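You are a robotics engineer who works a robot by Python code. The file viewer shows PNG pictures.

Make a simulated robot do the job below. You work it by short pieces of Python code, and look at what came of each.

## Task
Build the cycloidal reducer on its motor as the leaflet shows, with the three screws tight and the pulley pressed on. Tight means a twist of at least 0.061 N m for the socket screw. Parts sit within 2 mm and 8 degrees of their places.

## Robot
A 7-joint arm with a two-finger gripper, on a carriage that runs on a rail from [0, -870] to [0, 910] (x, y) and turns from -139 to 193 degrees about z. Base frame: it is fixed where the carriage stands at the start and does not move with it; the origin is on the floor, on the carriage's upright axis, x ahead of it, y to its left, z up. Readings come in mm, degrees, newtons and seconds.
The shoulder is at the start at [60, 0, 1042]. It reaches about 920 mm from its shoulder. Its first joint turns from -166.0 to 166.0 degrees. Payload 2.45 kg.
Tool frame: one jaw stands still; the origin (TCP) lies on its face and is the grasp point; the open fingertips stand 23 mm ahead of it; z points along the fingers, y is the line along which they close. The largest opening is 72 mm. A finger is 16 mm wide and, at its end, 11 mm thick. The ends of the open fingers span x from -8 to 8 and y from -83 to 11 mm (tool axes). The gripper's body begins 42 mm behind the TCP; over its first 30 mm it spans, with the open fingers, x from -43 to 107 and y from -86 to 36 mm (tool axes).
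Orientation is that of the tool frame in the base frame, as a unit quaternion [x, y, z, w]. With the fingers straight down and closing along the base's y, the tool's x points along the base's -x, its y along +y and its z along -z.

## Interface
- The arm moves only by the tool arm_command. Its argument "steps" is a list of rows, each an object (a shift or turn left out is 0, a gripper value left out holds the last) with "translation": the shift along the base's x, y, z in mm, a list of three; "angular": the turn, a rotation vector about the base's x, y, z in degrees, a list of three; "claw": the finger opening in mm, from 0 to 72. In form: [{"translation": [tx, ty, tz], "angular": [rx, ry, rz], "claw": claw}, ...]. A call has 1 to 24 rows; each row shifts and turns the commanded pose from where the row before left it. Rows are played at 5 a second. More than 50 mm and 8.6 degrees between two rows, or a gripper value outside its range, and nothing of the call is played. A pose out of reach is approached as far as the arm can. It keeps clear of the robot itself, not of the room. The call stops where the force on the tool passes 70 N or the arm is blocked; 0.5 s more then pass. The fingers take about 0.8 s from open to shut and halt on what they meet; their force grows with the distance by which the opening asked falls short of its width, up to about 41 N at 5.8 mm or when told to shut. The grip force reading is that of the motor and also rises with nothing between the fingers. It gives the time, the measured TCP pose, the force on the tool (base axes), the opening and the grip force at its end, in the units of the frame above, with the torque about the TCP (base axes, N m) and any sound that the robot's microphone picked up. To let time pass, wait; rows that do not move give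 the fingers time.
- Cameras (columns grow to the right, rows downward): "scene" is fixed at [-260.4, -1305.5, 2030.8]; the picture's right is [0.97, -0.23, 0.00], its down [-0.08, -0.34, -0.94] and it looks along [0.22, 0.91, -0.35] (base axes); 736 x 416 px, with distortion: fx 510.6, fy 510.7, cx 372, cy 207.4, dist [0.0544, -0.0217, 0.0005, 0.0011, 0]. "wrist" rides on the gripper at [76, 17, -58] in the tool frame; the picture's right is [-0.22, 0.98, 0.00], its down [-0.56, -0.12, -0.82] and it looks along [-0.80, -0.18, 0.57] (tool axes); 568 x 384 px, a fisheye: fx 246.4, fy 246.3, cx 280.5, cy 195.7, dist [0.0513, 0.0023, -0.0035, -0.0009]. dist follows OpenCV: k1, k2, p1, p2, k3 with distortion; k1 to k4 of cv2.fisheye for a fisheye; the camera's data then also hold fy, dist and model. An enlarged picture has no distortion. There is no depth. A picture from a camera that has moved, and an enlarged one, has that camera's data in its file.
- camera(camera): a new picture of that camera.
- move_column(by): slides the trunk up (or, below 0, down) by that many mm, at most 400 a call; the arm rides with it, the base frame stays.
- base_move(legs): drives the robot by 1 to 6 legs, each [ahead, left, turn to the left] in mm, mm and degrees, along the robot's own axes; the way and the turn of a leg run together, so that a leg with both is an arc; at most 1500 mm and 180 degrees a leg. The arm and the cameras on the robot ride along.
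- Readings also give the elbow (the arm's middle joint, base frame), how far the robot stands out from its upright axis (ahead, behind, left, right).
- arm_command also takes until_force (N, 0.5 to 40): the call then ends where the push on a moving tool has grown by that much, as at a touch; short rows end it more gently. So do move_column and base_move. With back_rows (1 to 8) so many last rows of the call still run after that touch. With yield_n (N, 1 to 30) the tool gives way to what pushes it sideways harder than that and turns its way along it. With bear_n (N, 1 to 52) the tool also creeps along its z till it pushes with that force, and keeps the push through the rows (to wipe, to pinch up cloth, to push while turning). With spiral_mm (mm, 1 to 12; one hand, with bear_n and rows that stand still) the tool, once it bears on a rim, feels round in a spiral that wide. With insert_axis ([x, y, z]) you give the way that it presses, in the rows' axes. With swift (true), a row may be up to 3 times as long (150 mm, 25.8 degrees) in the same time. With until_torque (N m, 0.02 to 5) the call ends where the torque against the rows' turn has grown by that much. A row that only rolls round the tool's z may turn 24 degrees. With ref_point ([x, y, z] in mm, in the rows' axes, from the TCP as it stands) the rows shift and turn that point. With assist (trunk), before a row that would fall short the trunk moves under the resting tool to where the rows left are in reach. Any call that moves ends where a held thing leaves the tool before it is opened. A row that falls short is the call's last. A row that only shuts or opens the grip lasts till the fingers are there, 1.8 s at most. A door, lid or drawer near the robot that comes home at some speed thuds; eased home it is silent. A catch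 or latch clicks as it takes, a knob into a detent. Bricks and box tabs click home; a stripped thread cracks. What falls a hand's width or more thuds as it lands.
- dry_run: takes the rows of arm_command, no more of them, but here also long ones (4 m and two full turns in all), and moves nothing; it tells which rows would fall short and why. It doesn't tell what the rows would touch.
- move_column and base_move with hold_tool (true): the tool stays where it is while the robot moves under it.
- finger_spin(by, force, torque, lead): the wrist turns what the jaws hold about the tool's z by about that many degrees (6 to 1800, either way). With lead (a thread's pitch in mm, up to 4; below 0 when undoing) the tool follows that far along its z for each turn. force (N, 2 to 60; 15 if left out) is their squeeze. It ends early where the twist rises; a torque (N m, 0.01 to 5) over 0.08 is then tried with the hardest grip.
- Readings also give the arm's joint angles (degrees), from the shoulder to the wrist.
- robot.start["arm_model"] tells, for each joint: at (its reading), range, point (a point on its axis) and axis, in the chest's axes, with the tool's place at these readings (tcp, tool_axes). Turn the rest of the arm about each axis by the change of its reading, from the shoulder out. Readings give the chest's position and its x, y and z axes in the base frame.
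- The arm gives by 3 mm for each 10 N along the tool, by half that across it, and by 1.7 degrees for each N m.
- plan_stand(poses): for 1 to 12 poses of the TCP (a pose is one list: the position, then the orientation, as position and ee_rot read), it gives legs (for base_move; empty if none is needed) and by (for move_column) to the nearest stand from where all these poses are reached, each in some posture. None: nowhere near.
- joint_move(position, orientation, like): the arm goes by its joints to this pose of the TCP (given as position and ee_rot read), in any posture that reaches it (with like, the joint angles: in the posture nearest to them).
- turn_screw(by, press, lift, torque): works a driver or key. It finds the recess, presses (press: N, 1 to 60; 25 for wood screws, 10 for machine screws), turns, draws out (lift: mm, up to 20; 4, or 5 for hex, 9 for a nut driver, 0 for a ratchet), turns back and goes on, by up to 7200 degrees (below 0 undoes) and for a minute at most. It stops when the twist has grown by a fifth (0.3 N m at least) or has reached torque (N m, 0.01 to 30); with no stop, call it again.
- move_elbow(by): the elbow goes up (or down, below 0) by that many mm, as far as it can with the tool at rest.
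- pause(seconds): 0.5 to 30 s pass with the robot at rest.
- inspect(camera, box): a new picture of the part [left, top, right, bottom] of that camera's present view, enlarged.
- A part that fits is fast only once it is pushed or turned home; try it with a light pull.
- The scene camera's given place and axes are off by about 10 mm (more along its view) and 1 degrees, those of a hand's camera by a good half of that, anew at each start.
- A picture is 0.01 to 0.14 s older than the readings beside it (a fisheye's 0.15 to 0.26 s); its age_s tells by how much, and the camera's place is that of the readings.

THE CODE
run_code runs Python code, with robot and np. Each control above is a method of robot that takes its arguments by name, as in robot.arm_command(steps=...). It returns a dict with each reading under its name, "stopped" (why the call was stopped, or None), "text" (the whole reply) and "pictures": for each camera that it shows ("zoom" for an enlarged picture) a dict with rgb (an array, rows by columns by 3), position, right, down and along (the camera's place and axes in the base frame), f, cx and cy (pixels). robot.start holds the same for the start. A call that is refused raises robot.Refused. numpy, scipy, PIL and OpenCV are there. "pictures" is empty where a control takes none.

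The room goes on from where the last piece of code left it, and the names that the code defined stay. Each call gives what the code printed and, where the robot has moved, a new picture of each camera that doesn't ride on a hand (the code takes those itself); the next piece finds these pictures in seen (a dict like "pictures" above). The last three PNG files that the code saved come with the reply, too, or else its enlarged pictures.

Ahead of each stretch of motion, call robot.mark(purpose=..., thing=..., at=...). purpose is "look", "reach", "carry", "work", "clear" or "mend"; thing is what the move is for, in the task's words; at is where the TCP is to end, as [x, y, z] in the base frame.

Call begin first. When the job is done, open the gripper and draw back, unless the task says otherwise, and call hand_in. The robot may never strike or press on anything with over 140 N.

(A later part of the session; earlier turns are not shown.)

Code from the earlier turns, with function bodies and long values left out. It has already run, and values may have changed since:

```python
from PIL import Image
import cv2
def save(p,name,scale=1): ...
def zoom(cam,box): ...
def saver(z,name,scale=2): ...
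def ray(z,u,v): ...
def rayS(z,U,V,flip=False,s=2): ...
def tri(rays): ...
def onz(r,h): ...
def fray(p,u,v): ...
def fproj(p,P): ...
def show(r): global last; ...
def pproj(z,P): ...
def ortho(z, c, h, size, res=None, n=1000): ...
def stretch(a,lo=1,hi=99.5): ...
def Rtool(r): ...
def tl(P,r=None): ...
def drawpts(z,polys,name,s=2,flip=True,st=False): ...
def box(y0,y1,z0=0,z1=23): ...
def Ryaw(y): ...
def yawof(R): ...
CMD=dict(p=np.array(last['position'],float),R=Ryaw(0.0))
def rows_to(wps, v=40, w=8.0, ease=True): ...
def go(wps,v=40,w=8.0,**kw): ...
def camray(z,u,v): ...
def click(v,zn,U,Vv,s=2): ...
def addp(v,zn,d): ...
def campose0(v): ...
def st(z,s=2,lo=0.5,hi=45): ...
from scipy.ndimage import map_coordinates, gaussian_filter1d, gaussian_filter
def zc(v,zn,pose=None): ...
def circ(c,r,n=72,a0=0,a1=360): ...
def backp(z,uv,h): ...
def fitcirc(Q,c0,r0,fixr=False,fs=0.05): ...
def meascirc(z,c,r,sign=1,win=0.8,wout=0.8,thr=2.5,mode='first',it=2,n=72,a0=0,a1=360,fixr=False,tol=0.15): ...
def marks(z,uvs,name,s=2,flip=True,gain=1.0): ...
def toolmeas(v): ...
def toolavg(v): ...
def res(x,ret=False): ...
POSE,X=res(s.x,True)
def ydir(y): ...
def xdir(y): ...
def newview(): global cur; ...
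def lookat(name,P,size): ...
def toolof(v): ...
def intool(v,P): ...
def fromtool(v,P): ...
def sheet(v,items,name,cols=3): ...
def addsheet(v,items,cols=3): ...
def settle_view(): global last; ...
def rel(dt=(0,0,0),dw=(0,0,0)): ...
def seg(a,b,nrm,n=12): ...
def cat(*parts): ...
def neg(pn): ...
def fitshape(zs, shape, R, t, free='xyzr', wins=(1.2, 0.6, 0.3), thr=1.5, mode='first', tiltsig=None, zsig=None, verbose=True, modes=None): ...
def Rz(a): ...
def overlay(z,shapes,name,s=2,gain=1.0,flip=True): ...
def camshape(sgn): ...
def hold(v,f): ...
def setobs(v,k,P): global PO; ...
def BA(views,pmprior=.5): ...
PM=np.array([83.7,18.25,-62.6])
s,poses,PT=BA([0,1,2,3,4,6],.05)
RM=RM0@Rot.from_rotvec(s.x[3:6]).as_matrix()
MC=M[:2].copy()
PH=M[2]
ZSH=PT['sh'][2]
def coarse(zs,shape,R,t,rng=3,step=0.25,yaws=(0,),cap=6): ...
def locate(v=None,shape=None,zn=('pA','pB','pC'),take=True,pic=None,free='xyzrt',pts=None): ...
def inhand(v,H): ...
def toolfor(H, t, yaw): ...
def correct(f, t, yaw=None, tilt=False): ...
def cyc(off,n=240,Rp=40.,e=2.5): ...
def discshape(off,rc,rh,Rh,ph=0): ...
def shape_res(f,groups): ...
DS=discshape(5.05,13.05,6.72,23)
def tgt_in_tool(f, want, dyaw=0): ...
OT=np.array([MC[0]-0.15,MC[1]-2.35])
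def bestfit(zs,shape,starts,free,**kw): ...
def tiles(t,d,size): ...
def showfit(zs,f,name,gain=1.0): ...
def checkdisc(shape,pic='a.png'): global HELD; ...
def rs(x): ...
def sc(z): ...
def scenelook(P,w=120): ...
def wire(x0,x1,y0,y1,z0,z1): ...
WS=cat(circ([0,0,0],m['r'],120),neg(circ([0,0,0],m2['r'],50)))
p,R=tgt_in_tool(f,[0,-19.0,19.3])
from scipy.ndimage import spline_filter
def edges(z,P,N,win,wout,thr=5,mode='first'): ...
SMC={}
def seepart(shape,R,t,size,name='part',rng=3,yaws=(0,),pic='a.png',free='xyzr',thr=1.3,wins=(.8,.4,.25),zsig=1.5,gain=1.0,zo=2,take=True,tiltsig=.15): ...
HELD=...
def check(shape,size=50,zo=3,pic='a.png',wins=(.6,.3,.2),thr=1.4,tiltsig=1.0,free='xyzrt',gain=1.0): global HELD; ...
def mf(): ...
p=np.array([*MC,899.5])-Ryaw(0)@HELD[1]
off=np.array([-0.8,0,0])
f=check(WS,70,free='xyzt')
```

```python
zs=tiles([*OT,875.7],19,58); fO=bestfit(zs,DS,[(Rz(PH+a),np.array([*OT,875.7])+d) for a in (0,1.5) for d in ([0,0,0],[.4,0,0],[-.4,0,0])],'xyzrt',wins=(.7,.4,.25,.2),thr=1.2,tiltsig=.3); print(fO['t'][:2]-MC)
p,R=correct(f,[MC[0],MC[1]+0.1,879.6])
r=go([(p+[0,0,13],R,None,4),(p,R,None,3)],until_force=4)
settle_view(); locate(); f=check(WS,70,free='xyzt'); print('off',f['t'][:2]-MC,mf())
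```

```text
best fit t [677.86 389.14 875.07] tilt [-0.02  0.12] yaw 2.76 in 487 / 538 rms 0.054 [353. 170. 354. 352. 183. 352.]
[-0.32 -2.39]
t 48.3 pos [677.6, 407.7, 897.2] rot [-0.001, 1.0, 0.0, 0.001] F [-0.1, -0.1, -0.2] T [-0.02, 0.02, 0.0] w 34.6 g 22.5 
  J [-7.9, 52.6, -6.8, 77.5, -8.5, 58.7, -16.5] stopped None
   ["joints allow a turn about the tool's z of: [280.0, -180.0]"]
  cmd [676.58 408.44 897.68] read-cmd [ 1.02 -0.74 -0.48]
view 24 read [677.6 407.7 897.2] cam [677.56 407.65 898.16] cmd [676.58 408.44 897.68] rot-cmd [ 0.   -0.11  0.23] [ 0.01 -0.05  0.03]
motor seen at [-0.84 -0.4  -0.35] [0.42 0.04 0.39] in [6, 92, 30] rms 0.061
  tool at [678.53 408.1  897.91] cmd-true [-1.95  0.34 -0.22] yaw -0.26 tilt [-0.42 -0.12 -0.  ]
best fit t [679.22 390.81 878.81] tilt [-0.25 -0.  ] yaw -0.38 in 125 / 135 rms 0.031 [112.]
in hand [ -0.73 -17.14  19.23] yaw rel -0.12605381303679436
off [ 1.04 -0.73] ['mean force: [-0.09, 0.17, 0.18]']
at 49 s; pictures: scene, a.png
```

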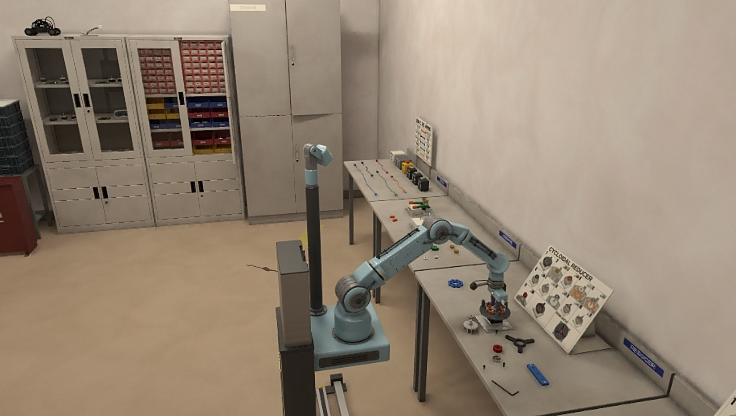

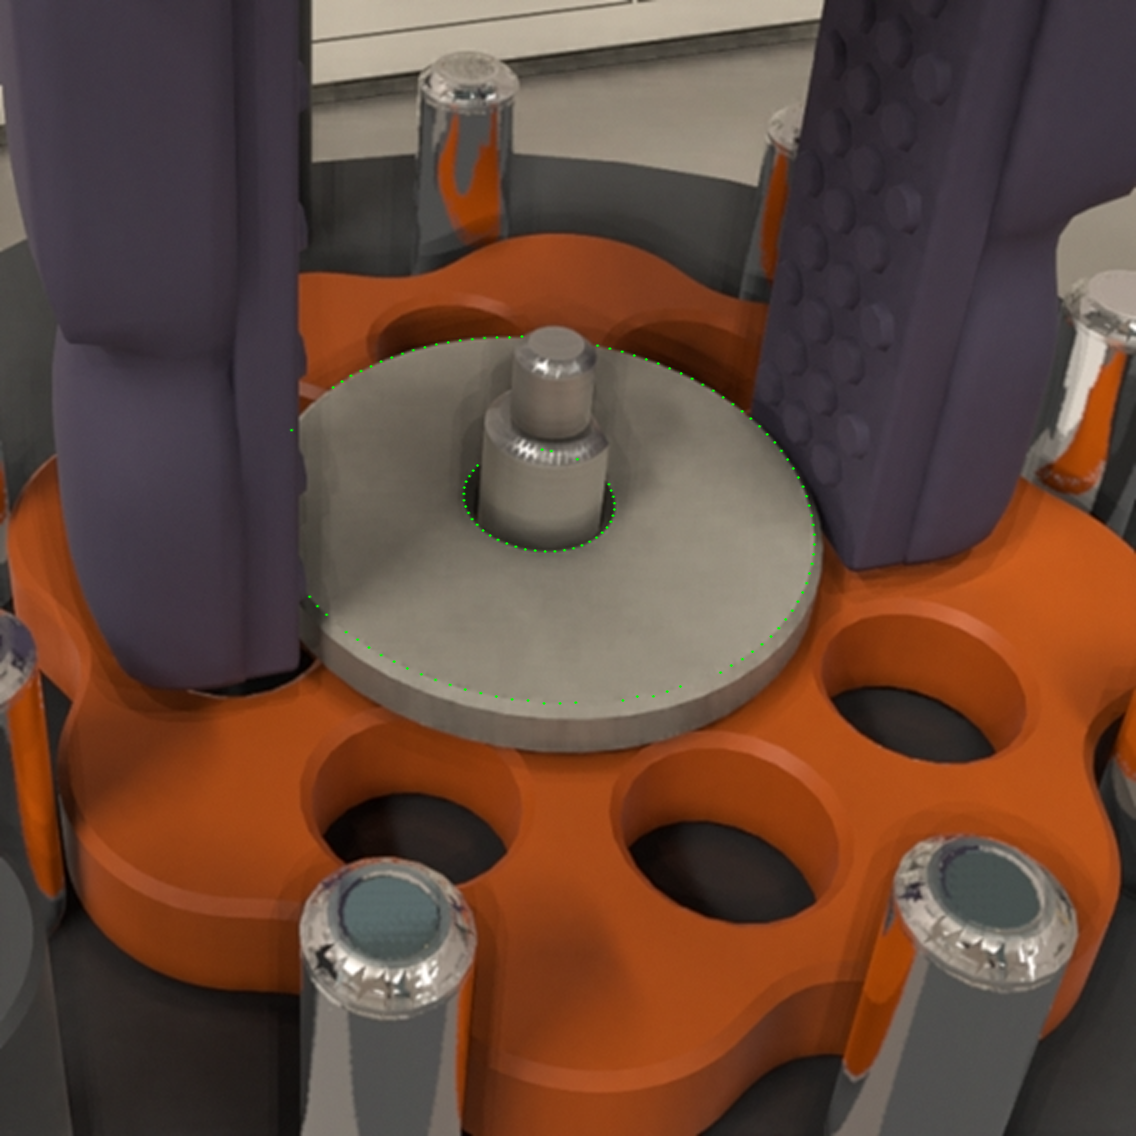

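```python
GS=camshape(-1)
z=zc(10,'grey'); R,t=coarse(z,GS,Rz(-96),PT['gh'],2,.25,(-4,-2,0,2,4)); fg=bestfit(z,GS,[(R,t),(R,t+[0,.4,0]),(R,t-[0,.4,0])],'xyr',wins=(.8,.4,.25),thr=1.3); marks(z,fg['uv'],'b.png')
gc=fg['t']+fg['R']@[-2.48,0,0]; print(gc)
robot.mark(purpose='clear',thing='white spacer washer',at=[677,410,935])
r=go([(rel(),None,38.5),(rel((0,1.2,0),(0,0,.5)),None,38.5),(rel((0,1.2,0),(0,0,10)),None,38.5),(rel((0,1.2,0),(0,0,38)),None,38.5,28)])
p=gc+ydir(-4)*13.8; p[2]=809.5+23+5
robot.mark(purpose='reach',thing='grey eccentric cam',at=[604,468,828])
r=go([([630,455,940],-3,31),(p+[-3,3,85],-4),(p+[0,0,22],-4,None,32),(p,-4,None,11)],until_force=None) if False else go([([630,455,940],-3,31),(p+[-3,3,85],-4),(p+[0,0,22],-4,None,32),(p,-4,None,11)])
settle_view(); f=seepart(GS,fg['R'],fg['t'],50); print(mf())
```

```text
best fit t [602.74 452.72 809.44] tilt [0. 0.] yaw -95.57 in 153 / 158 rms 0.032 [136. 136. 136.]
[602.98 455.19 809.44]
t 50.1 pos [676.4, 409.8, 937.0] rot [-0.001, 1.0, 0.0, 0.002] F [0.1, 0.8, 0.2] T [-0.01, -0.01, 0.01] w 38.5 g 0.1 
  J [-8.2, 49.5, -7.2, 76.6, -10.3, 63.4, -17.5] stopped None
   ["joints allow a turn about the tool's z of: [280.0, -180.0]"]
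  cmd [676.58 409.64 935.68] read-cmd [-0.18  0.16  1.32]
t 51.8 pos [604.5, 468.0, 837.1] rot [0.033, 0.999, 0.003, -0.002] F [0.5, 0.4, -0.2] T [0.02, 0.0, 0.03] w 30.3 g 0.1 
  J [-14.9, 51.5, -6.3, 94.4, -1.2, 40.4, -2.9] stopped None
   ["joints allow a turn about the tool's z of: [270.0, -210.0]"]
  cmd [603.94 468.96 837.5 ] read-cmd [ 0.56 -0.96 -0.4 ]
view 25 read [604.5 467.8 837.3] cam [604.72 468.33 838.73] cmd [603.94 468.96 837.5 ] rot-cmd [0.24 0.22 0.22] [0.2  0.23 0.09]
best fit t [602.8  451.59 809.62] tilt [0. 0.] yaw -95.33 in 145 / 155 rms 0.037 [ 43. 123. 122. 122. 123. 123.]
  in tool [  0.58 -16.66  28.34] yaw rel -91.48
['mean force: [0.3, 0.29, 0.24]']
at 52 s; pictures: scene, b.png, a.png
```

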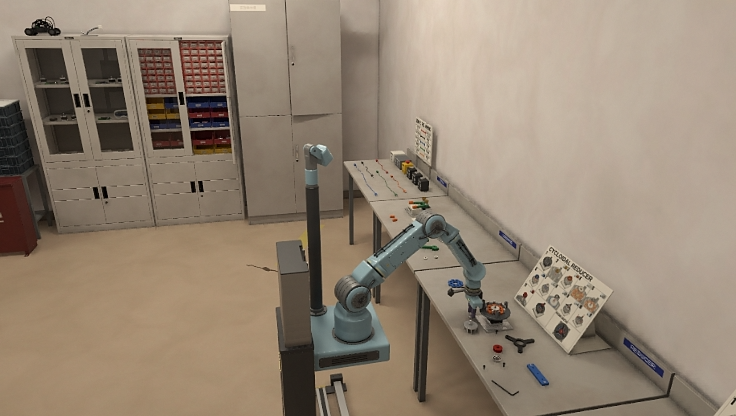

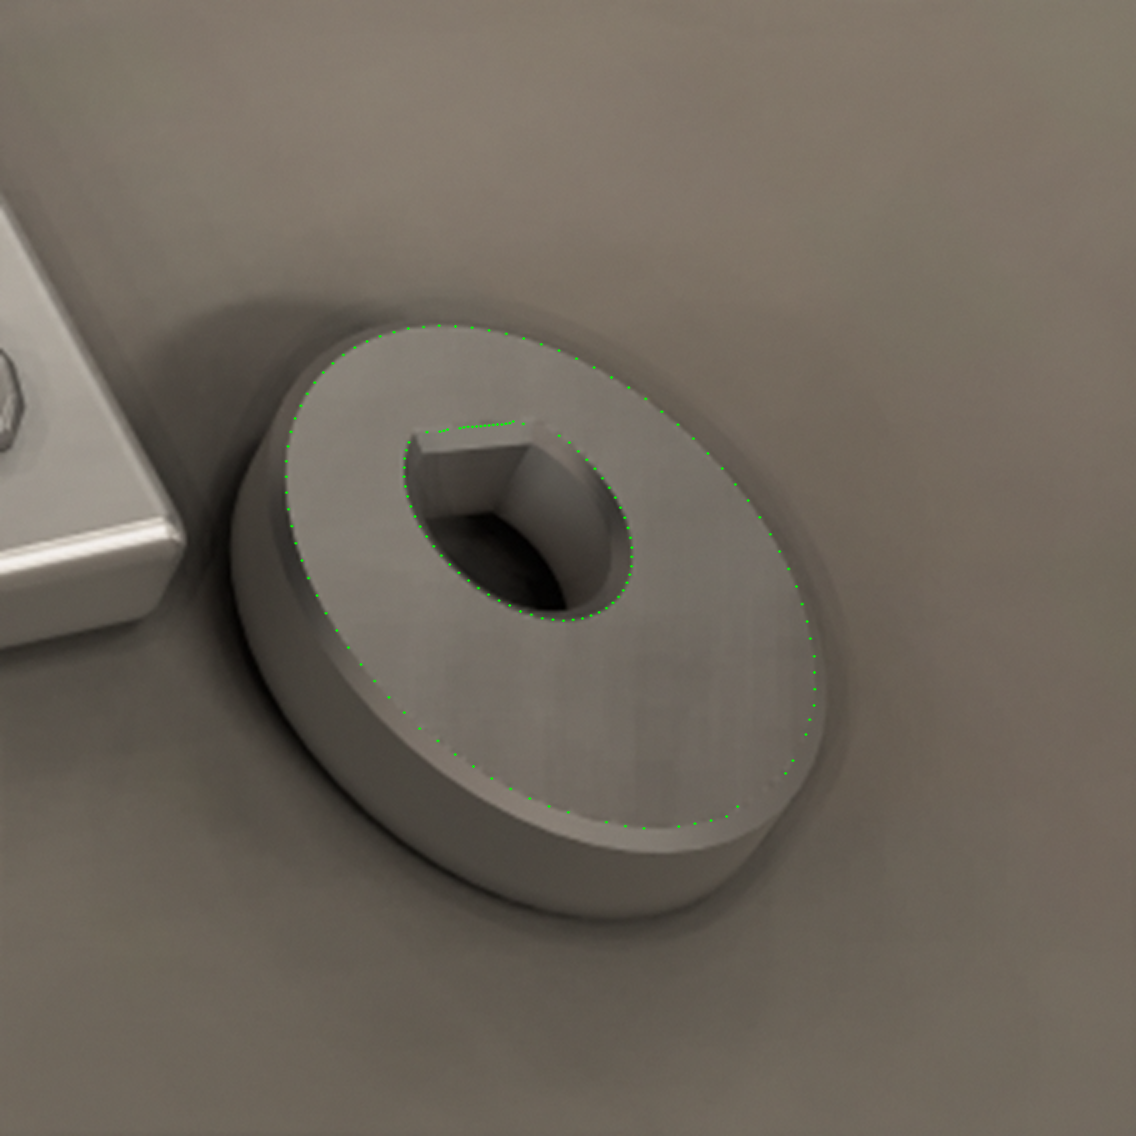

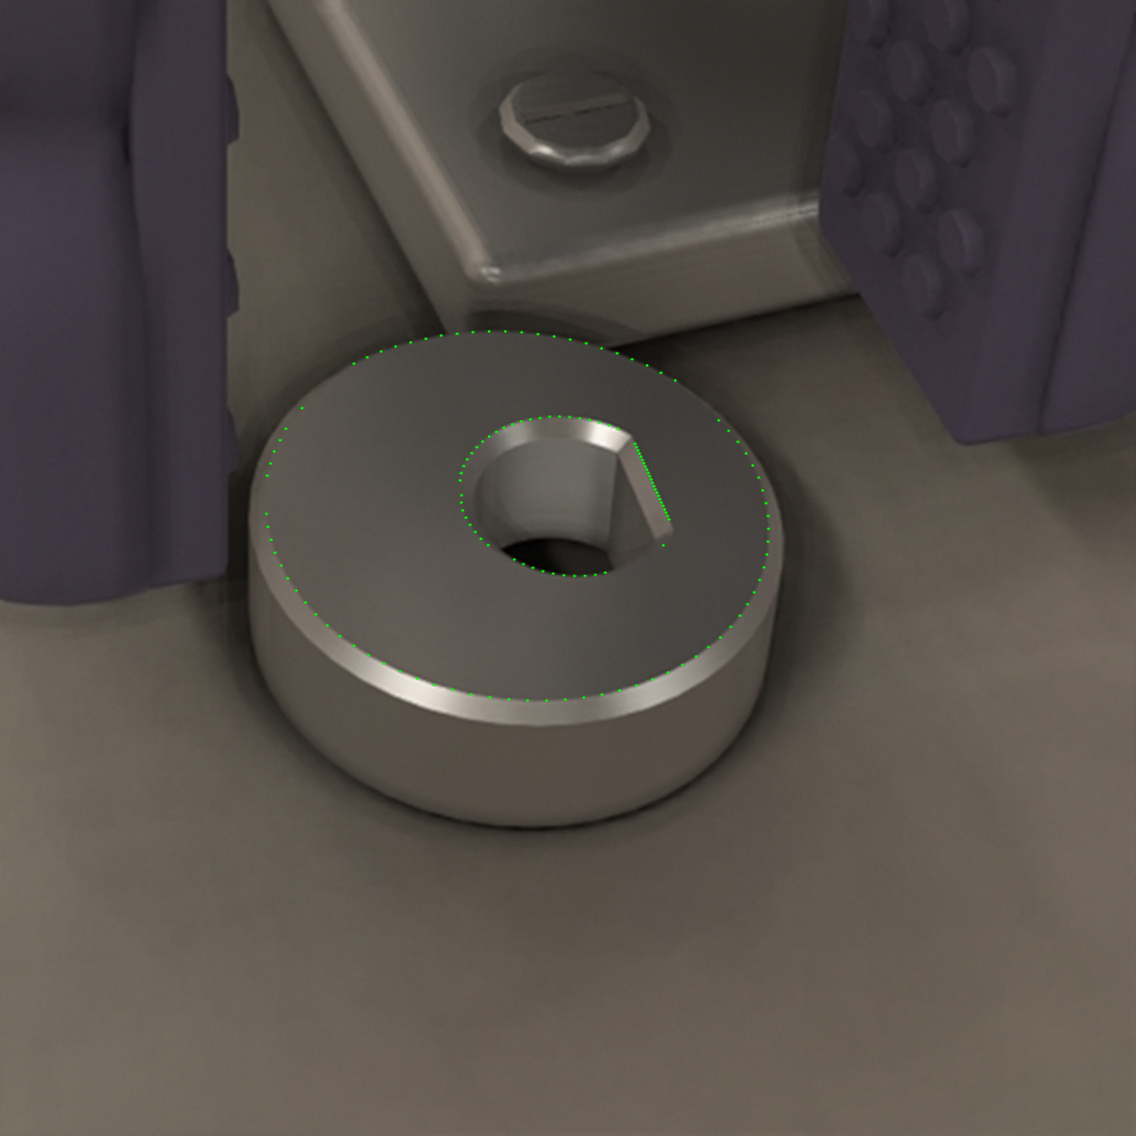

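```python
p,R=tgt_in_tool(f,[0,-15.5,18.0])
r=go([(p+[0,0,5],R,None,6),(p,R,None,3)],until_force=4)
if not r['stopped']:
    r=go([(CMD['p'],None,19.7)])
    settle_view(); f=seepart(GS,f['R'],fromtool(cur,[0,-13.6,18]),50,free='xyzrt',rng=2); HELD=hold(cur,f)
    for n,P,s_ in [('carrier',[565,368,820],90)]: lookat(n,P,s_)
```

```text
t 53.3 pos [603.8, 466.3, 828.0] rot [0.033, 0.999, 0.002, -0.002] F [-0.1, 0.2, -0.1] T [-0.01, -0.02, 0.05] w 30.3 g 0.1 
  J [-14.7, 52.5, -6.1, 94.4, -0.8, 39.1, -2.8] stopped None
   ["joints allow a turn about the tool's z of: [270.0, -210.0]"]
  cmd [603.24 467.88 827.16] read-cmd [ 0.56 -1.58  0.84]
t 53.8 pos [603.7, 466.3, 827.9] rot [0.033, 0.999, 0.003, -0.002] F [-0.4, 0.2, 1.0] T [0.0, -0.01, 0.01] w 22.3 g 22.1 
  J [-14.7, 52.5, -6.1, 94.4, -0.8, 39.0, -2.8] stopped None
   ['mean force: [0.03, 0.03, -0.03]', "joints allow a turn about the tool's z of: [270.0, -210.0]"]
  cmd [603.24 467.88 827.16] read-cmd [ 0.46 -1.58  0.74]
view 26 read [603.7 466.3 827.9] cam [603.62 467.15 828.19] cmd [603.24 467.88 827.16] rot-cmd [0.35 0.22 0.22] [0.27 0.32 0.05]
best fit t [602.23 453.26 810.43] tilt [-0.13  0.1 ] yaw -95.56 in 148 / 151 rms 0.038 [126. 126. 126. 126. 126. 127.]
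  in tool [  0.43 -13.62  17.55] yaw rel -91.70
in hand [  0.43 -13.62  17.55] yaw rel -91.69526280889235
at 54 s; pictures: scene, a.png
```

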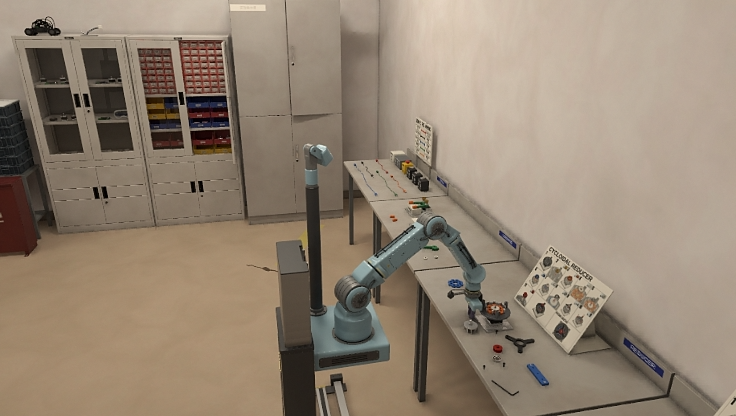

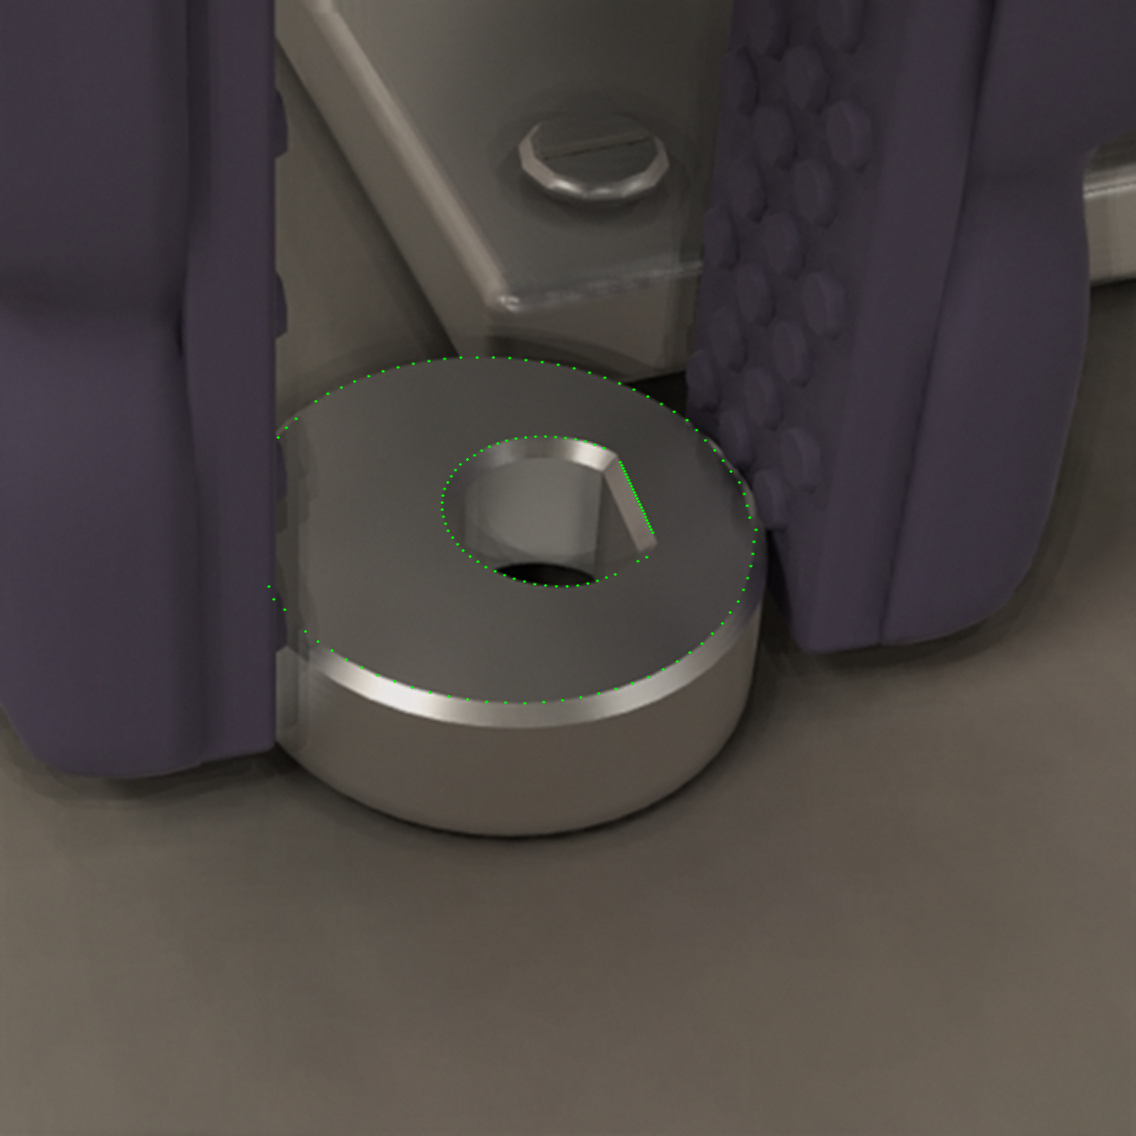

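```python
R,p=toolavg(24); POSE[24]=(R@RM,p+R@PM)
z=zc(24,'held'); m=meascirc(z,[*MC,ZSH],1.6,win=1.2,wout=1.2,thr=3,mode='max',it=1); 
ims=[]
for h in (ZSH,886.1):
    a=ortho(z,MC,h,16,n=640); 
    for r_ in (4,1.6): cv2.circle(a,(320,320),int(r_*40),(0,255,0),1)
    cv2.line(a,(440,0),(440,640),(0,255,0),1); ims.append(a)
z=zc(23,'held'); a=ortho(z,MC,875.5,32,n=640); cv2.circle(a,(320,320),80,(0,255,0),1); ims.append(a)
Image.fromarray(np.hstack(ims)).save('a.png')
f=bestfit(z,cat(circ([2.48,0,0],11.27,90),neg(circ([0,0,0],4.94,50,45,315))),[(Rz(-90),np.array([*MC,h])) for h in (875,875.5)],'xyzr',wins=(.7,.4,.25),thr=1.5)
```

```text
best fit t [677.65 391.79 875.74] tilt [0. 0.] yaw -91.25 in 86 / 89 rms 0.031 [76. 76.]
at 54 s; pictures: a.png
```

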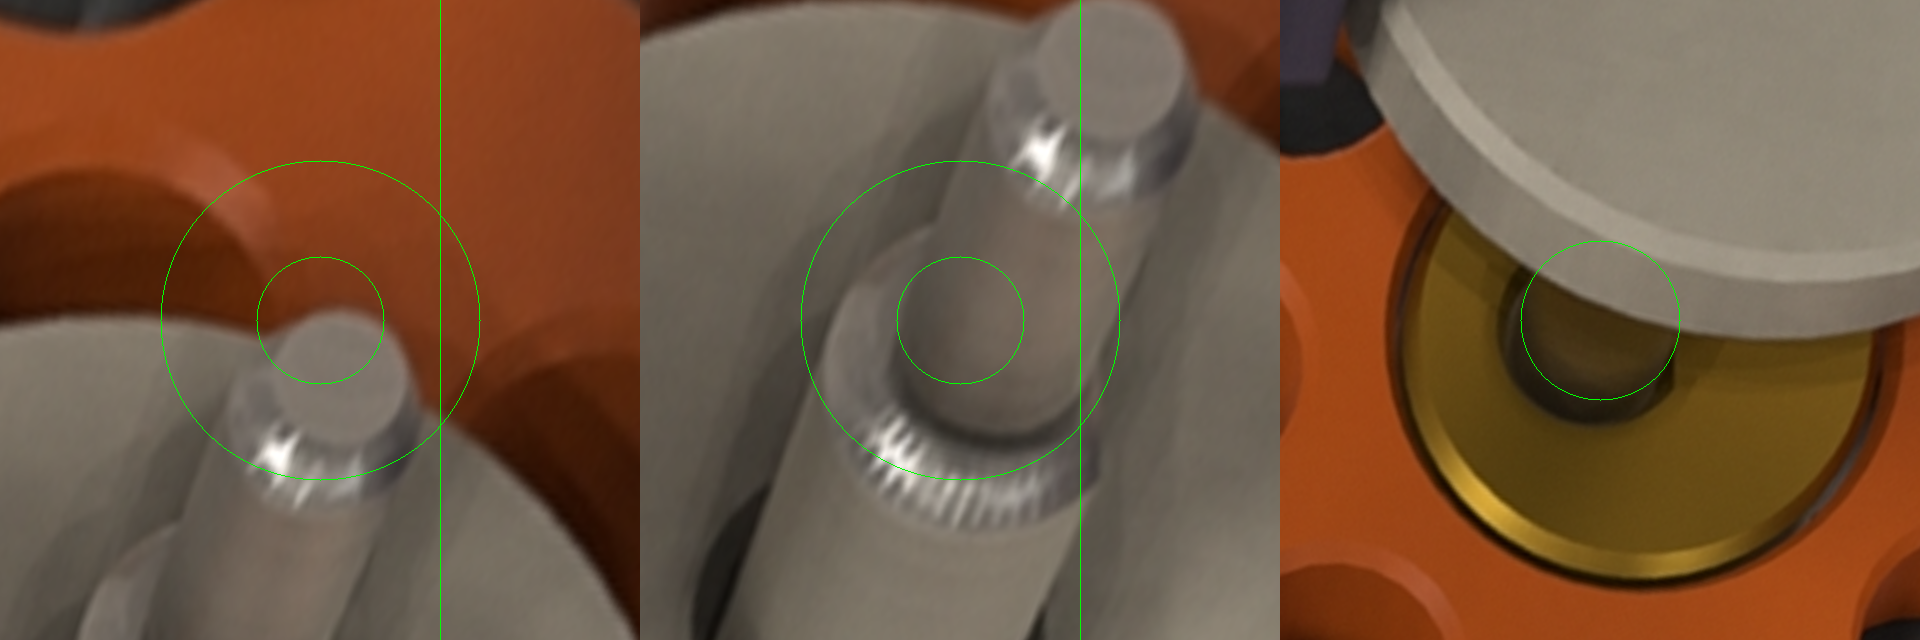

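```python
p,yw=toolfor(HELD,[*MC,902.5],-90+PH); print(p,yw)
robot.mark(purpose='carry',thing='grey eccentric cam',at=[678,405,905])
off=np.array([-0.8,0,-0.7])
r=go([(rel(dw=(0,0,12)),None,None,12),([601,470,922],None,None,35),([620,453,944],-2),(p+off+[-10,8,22],yw-.15),(p+off,yw-.15,None,12)])
settle_view(); locate(pic='b.png'); f=check(GS,50); print('off',f['t'][:2]-MC)
```

```text
[678.16 405.17 920.05] 1.9132038934414197
t 56.7 pos [677.6, 404.6, 918.5] rot [-0.018, 1.0, 0.001, 0.002] F [-0.4, 0.4, -0.2] T [-0.02, 0.04, 0.01] w 22.3 g 21.9 
  J [-7.1, 50.9, -5.9, 77.0, -10.5, 61.1, -18.5] stopped None
   ["joints allow a turn about the tool's z of: [280.0, -180.0]"]
  cmd [677.36 405.17 919.35] read-cmd [ 0.24 -0.57 -0.85]
view 27 read [677.6 404.9 918.5] cam [678.3  404.83 919.19] cmd [677.36 405.17 919.35] rot-cmd [ 0.   -0.23  0.3 ] [-0.06 -0.06  0.17]
motor seen at [ 0.19 -0.87 -0.56] [-0.09  0.03 -0.02] in [12, 87, 85] rms 0.051
  tool at [677.74 405.7  919.43] cmd-true [-0.38 -0.53 -0.08] yaw 2.02 tilt [ 0.06 -0.18  0.  ]
best fit t [677.84 392.12 901.9 ] tilt [0.43 0.02] yaw -89.54 in 147 / 151 rms 0.035 [127.]
in hand [  0.43 -13.59  17.52] yaw rel -91.56054097489181
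off [-0.34  0.58]
at 57 s; pictures: scene, b.png, a.png
```

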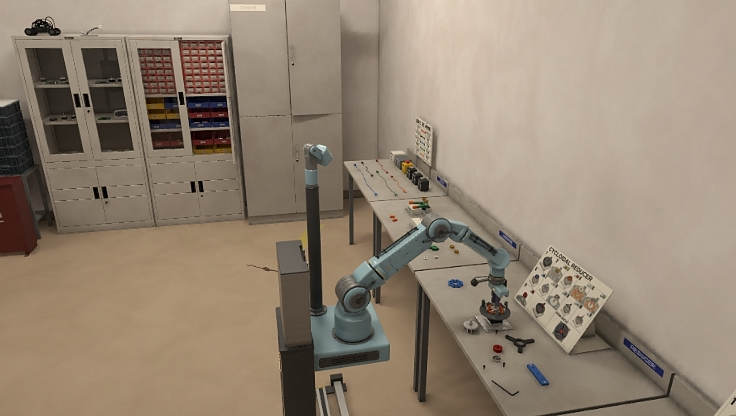

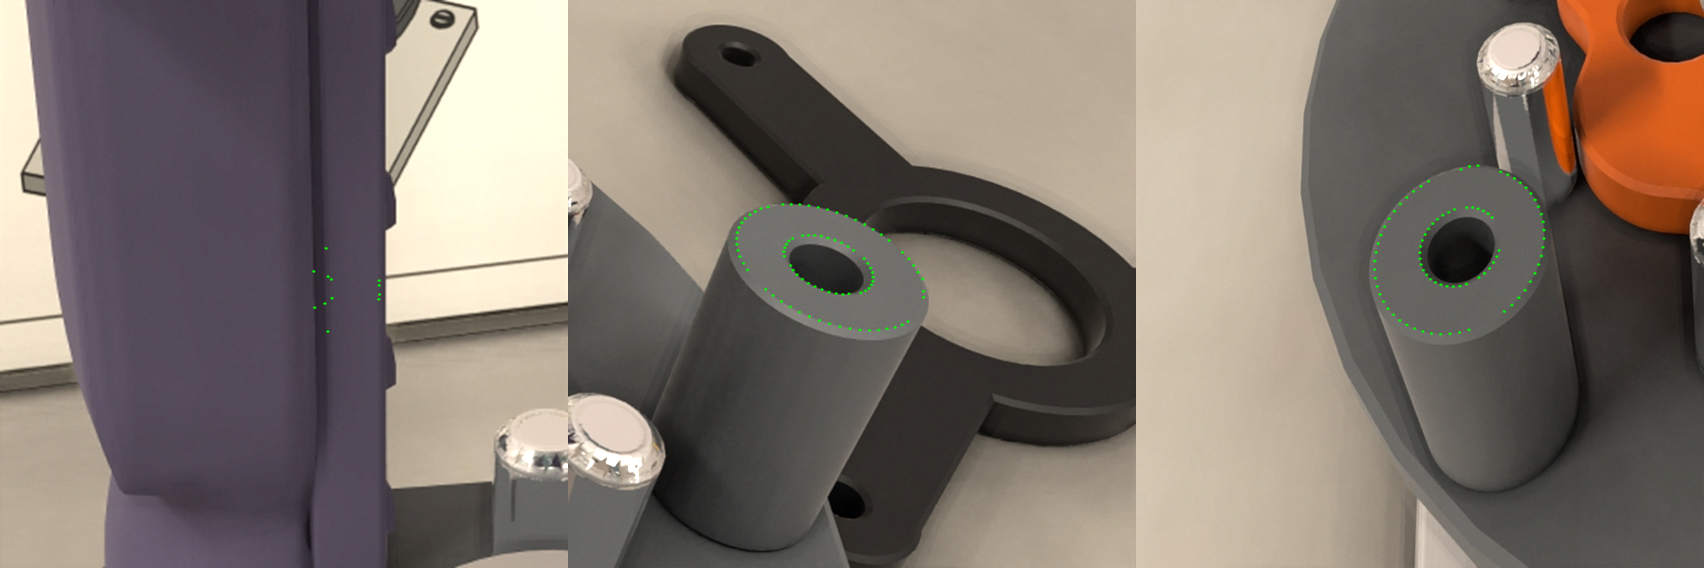

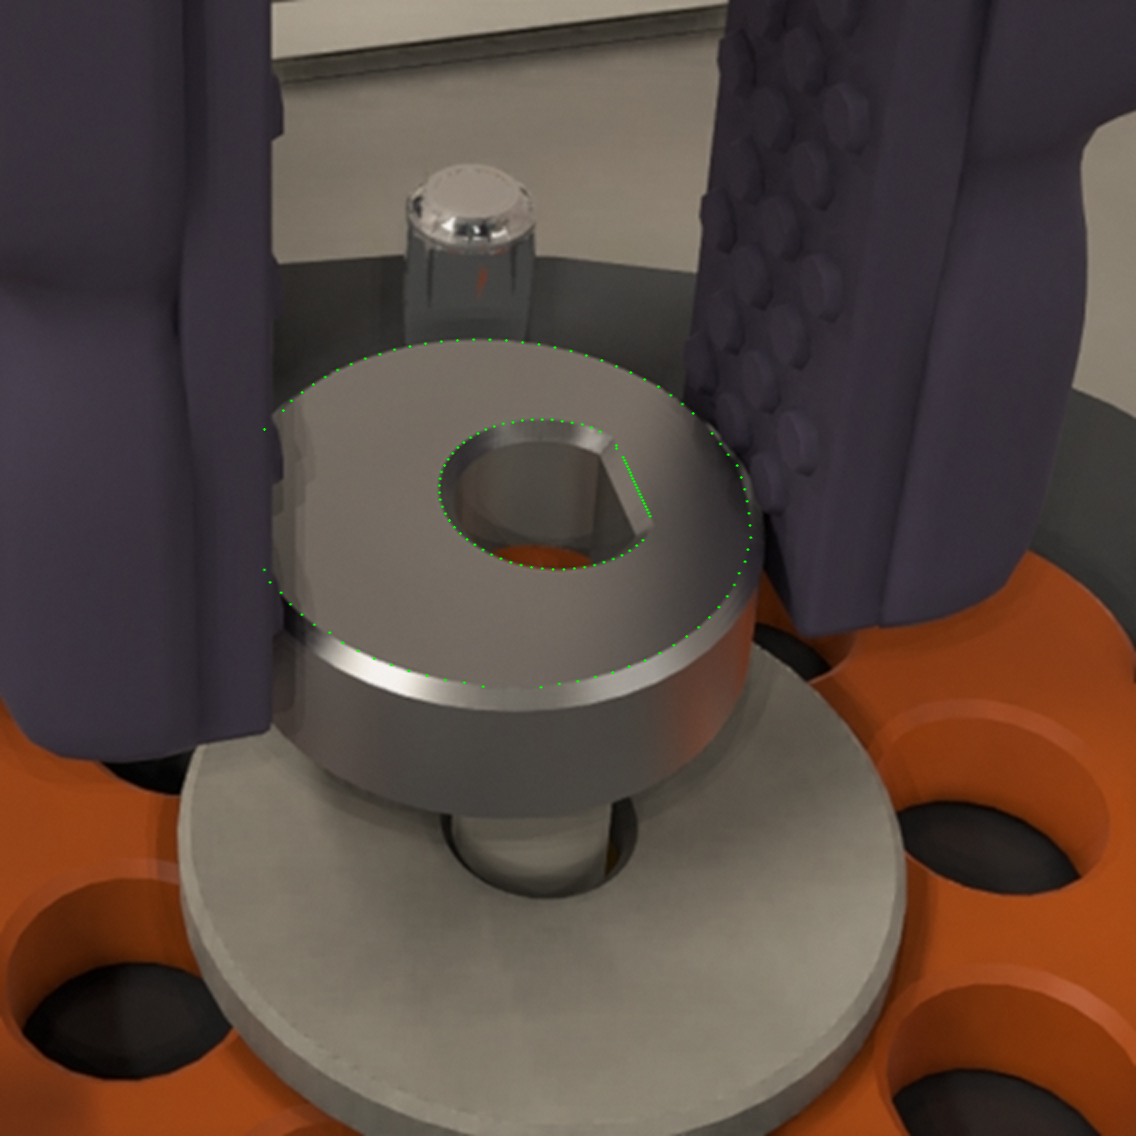

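```python
fW=bestfit(zc(cur,'held'),WS,[(np.eye(3),np.array([*MC,h])+d) for h in (879.2,879.8) for d in ([0,0,0],[-.4,0,0])],'xyz',wins=(.7,.4,.25),thr=1.4)
p,R=correct(f,[MC[0],MC[1],879.7+8-0.6],-90+PH)
r=go([(p+[0,0,12],R,None,4),(p,R,None,2.5)],until_force=5)
settle_view(); locate(); f=check(GS,50); print('off',f['t'][:2]-MC,mf())
```

```text
best fit t [678.14 391.27 879.67] tilt [0. 0.] yaw 0.00 in 97 / 110 rms 0.032 [87. 87. 87. 87.]
t 58.9 pos [678.4, 403.4, 904.2] rot [-0.016, 1.0, 0.002, 0.0] F [0.5, -0.7, 1.7] T [0.02, 0.0, 0.0] w 22.3 g 21.5 
  J [-7.0, 52.2, -5.8, 77.0, -10.0, 59.8, -18.0] stopped None
   ["joints allow a turn about the tool's z of: [280.0, -180.0]"]
  cmd [677.76 404.59 904.55] read-cmd [ 0.64 -1.19 -0.35]
view 28 read [678.4 403.4 904.2] cam [679.17 403.98 905.12] cmd [677.76 404.59 904.55] rot-cmd [0.23 0.   0.42] [0.03 0.14 0.3 ]
motor seen at [ 0.46 -1.62 -0.65] [ 0.03 -0.03 -0.07] in [9, 93, 81] rms 0.056
  tool at [678.32 405.31 905.3 ] cmd-true [-0.56 -0.72 -0.75] yaw 1.96 tilt [ 0.1  0.1 -0. ]
best fit t [678.34 391.71 887.72] tilt [-0.06  0.02] yaw -89.78 in 144 / 145 rms 0.035 [124.]
in hand [  0.41 -13.63  17.56] yaw rel -91.73809457951386
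off [0.16 0.18] ['mean force: [-0.56, -0.33, -0.03]']
at 59 s; pictures: scene, a.png
```

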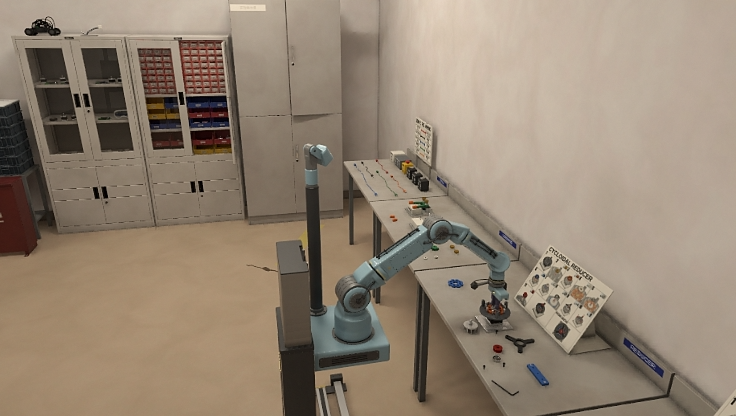

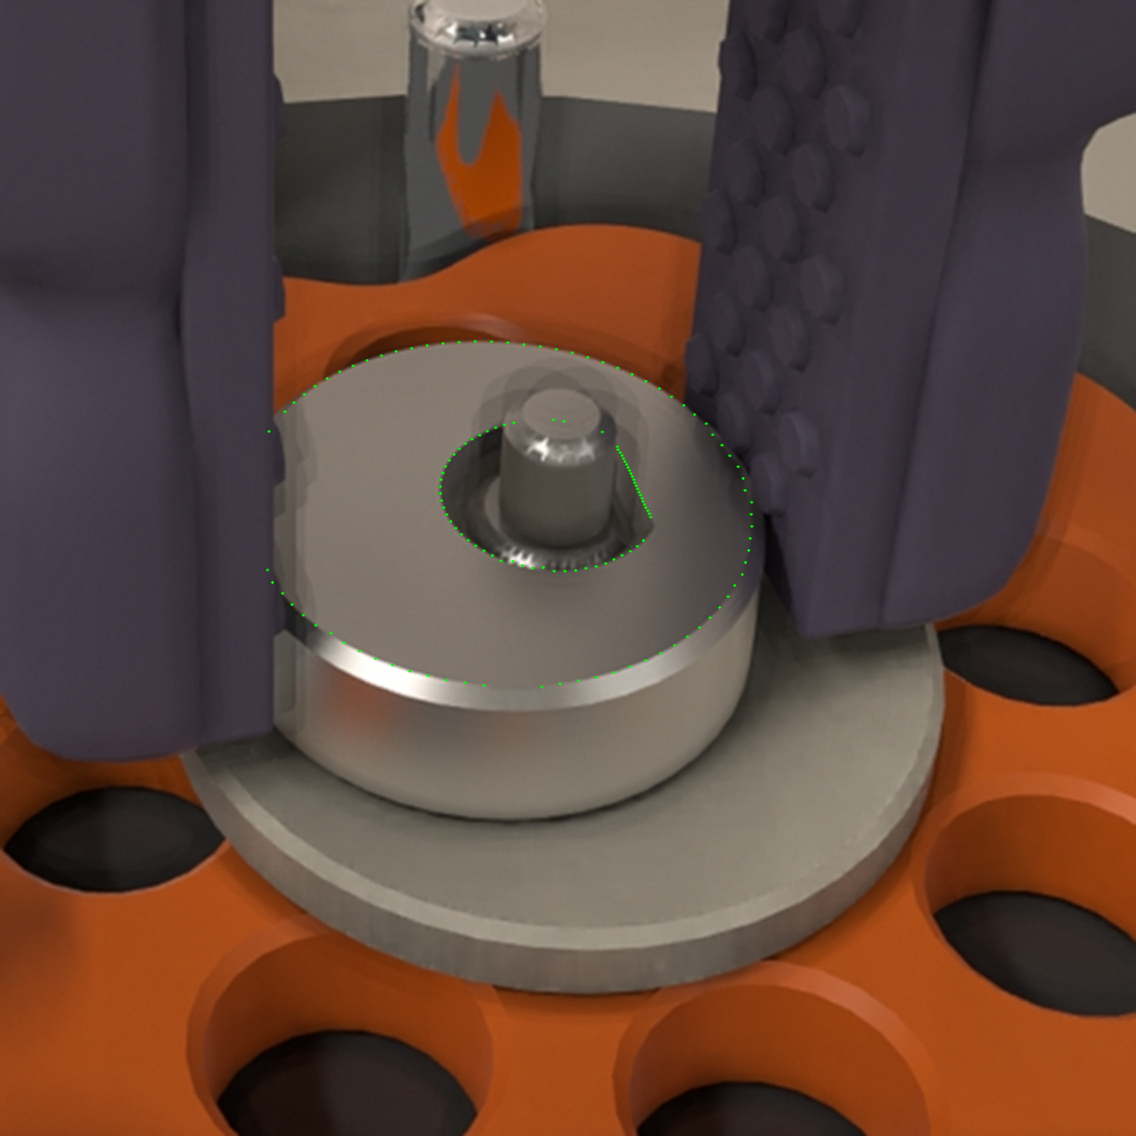

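```python
BS=discshape(5.05,13.05,6.72,23,22.5)
z=zc(2,'blue'); c0=onz(rayS(zc(1,'blue'),487,560,True),809.5); print(c0)
R,t=coarse(z,BS,Rz(29),c0,3,.25,(-2,-1,0,1,2)); fb=bestfit(z,BS,[(R,t)],'xyr',wins=(1,.6,.4),thr=1.5)
robot.mark(purpose='clear',thing='grey eccentric cam',at=[678,406,935])
r=go([(rel(),None,27.5),(rel((0,1.3,0),(0,0,.5)),None,27.5),(rel((0,1.3,0),(0,0,9)),None,27.5),(rel((0,1.3,0),(0,0,32)),None,33,24)])
yw=fb['yaw']; p=fb['t']-ydir(yw)*8.4; p[2]=809.5+23+5
robot.mark(purpose='reach',thing='blue cycloidal disc',at=[float(p[0]),float(p[1]),828])
r=go([([672,480,940],8),(p+[3,-30,70],yw),(p+[0,0,22],yw),(p,yw,None,11)])
settle_view(); f=seepart(BS,fb['R'],fb['t'],110,rng=4)
```

```text
[644.04 742.26 809.5 ]
best fit t [643.69 742.13 809.5 ] tilt [0. 0.] yaw 29.45 in 283 / 430 rms 0.057 [194.]
t 61.1 pos [678.7, 403.9, 937.1] rot [-0.016, 1.0, 0.002, 0.0] F [-0.6, -0.3, 0.2] T [-0.02, -0.02, 0.0] w 32.5 g 0.1 
  J [-7.2, 49.7, -6.1, 75.9, -11.6, 64.1, -19.1] stopped None
   ["joints allow a turn about the tool's z of: [280.0, -180.0]"]
  cmd [677.72 405.89 936.55] read-cmd [ 0.98 -1.99  0.55]
t 63.9 pos [648.0, 734.4, 838.3] rot [-0.255, 0.967, 0.001, -0.002] F [0.4, -0.3, 0.1] T [0.01, 0.01, 0.02] w 32.5 g 0.0 
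  J [-32.2, 70.1, -0.3, 49.0, -19.4, 71.7, -17.3] stopped None
   ["joints allow a turn about the tool's z of: [220.0, -170.0]"]
  cmd [647.82 734.82 837.5 ] read-cmd [ 0.18 -0.42  0.8 ]
view 29 read [648.  734.5 838.3] cam [648.68 732.83 838.11] cmd [647.82 734.82 837.5 ] rot-cmd [0.05 0.25 0.09] [ 0.07  0.25 -0.07]
best fit t [645.43 740.   809.18] tilt [0. 0.] yaw 29.52 in 255 / 332 rms 0.052 [ 36. 186. 187. 120. 188. 188.]
  in tool [-0.68  6.86 29.04] yaw rel 0.06
at 64 s; pictures: scene, a.png
```

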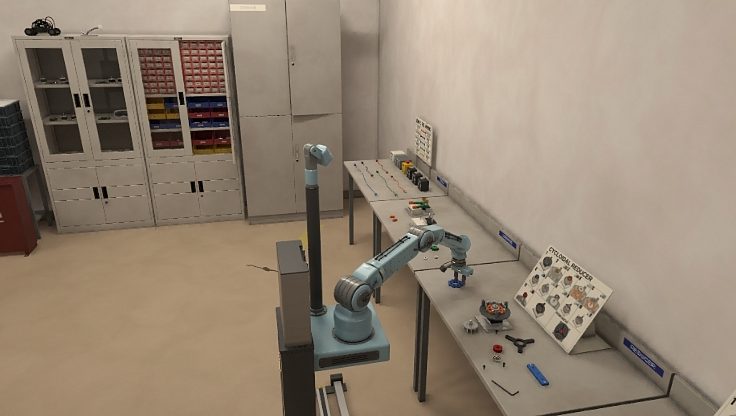

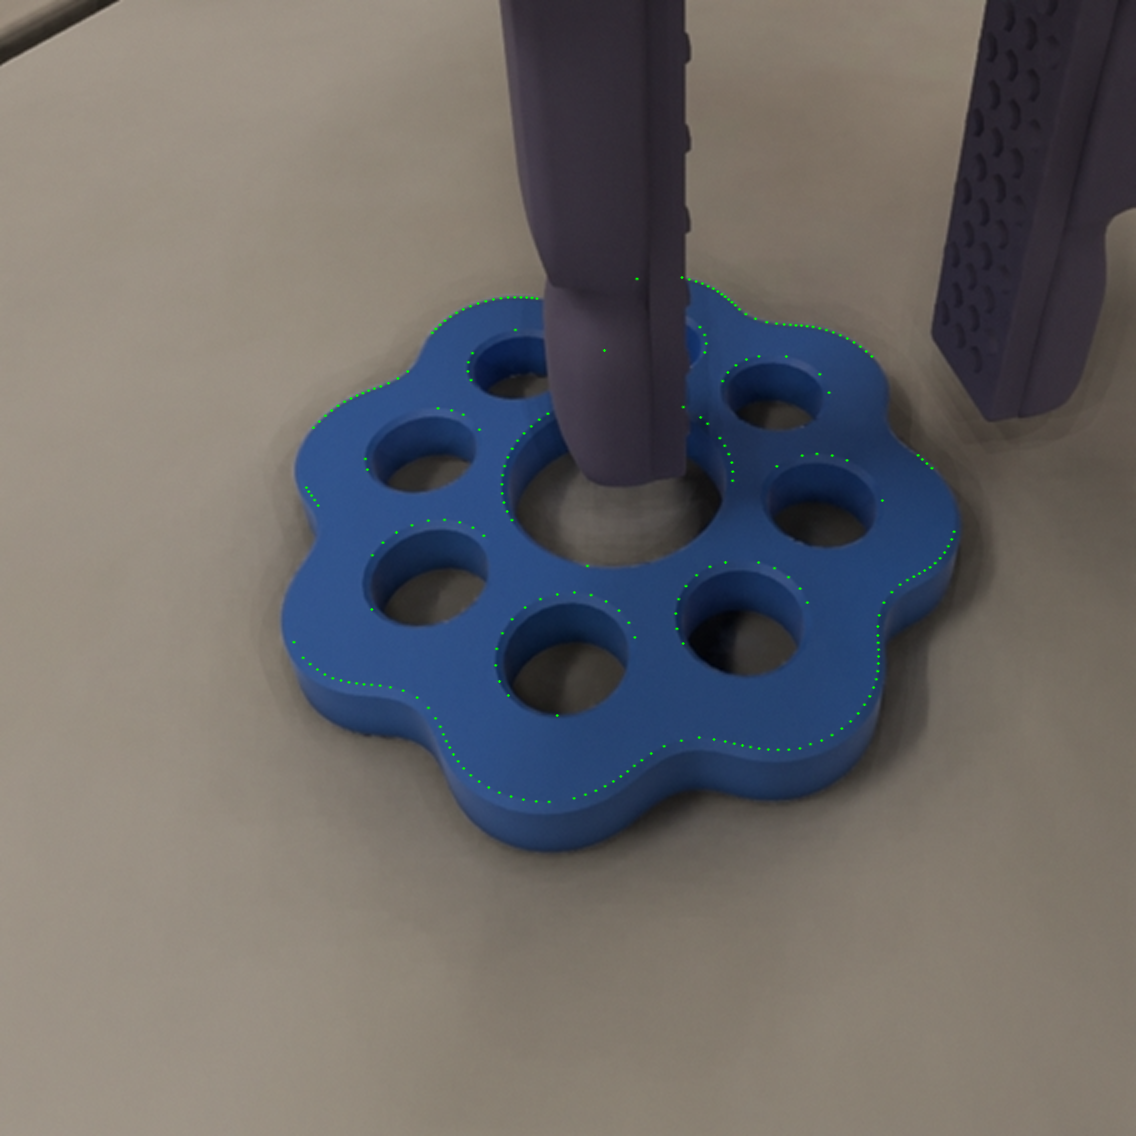

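```python
p,R=tgt_in_tool(f,[0,8.4,18.5])
r=go([(p+[0,0,6],R,None,6),(p,R,None,3)],until_force=4)
if not r['stopped']:
    r=go([(CMD['p'],None,21)])
    settle_view(); f=seepart(BS,f['R'],fromtool(cur,[0,10.2,18.5]),110,free='xyzrt',rng=2); HELD=hold(cur,f)
    f=checkdisc(BS,'b.png')
```

```text
t 65.4 pos [649.5, 733.5, 828.0] rot [-0.255, 0.967, 0.001, -0.002] F [0.1, -0.4, -1.0] T [0.03, -0.02, -0.03] w 32.5 g 0.0 
  J [-32.1, 71.3, -0.3, 48.2, -19.3, 71.3, -17.2] stopped None
   ["joints allow a turn about the tool's z of: [220.0, -170.0]"]
  cmd [649.13 733.83 826.95] read-cmd [ 0.37 -0.33  1.05]
t 66.4 pos [649.4, 733.6, 828.1] rot [-0.258, 0.966, 0.001, -0.001] F [-0.1, -0.8, 0.5] T [-0.01, 0.04, 0.01] w 24.7 g 23.9 
  J [-32.0, 71.3, -0.2, 48.1, -19.4, 71.4, -17.7] stopped None
   ['mean force: [-0.09, -0.17, -0.26]', "joints allow a turn about the tool's z of: [220.0, -170.0]"]
  cmd [649.13 733.83 826.95] read-cmd [ 0.27 -0.23  1.15]
view 30 read [649.4 733.6 828.1] cam [650.73 732.95 827.85] cmd [649.13 733.83 826.95] rot-cmd [0.08 0.14 0.45] [-0.03  0.19  0.5 ]
best fit t [644.7  742.1  809.18] tilt [-0.02  0.08] yaw 29.79 in 311 / 365 rms 0.052 [229. 229. 229.  90. 229. 229.]
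  in tool [ 0.21 10.29 18.82] yaw rel -0.14
in hand [ 0.21 10.29 18.82] yaw rel -0.13969167098878899
best fit t [644.71 742.13 809.22] tilt [-0.04 -0.02] yaw 29.80 in 704 / 776 rms 0.053 [516.]
in hand [ 0.18 10.31 18.77] yaw rel -0.13039543221792016
at 67 s; pictures: scene, a.png, b.png
```

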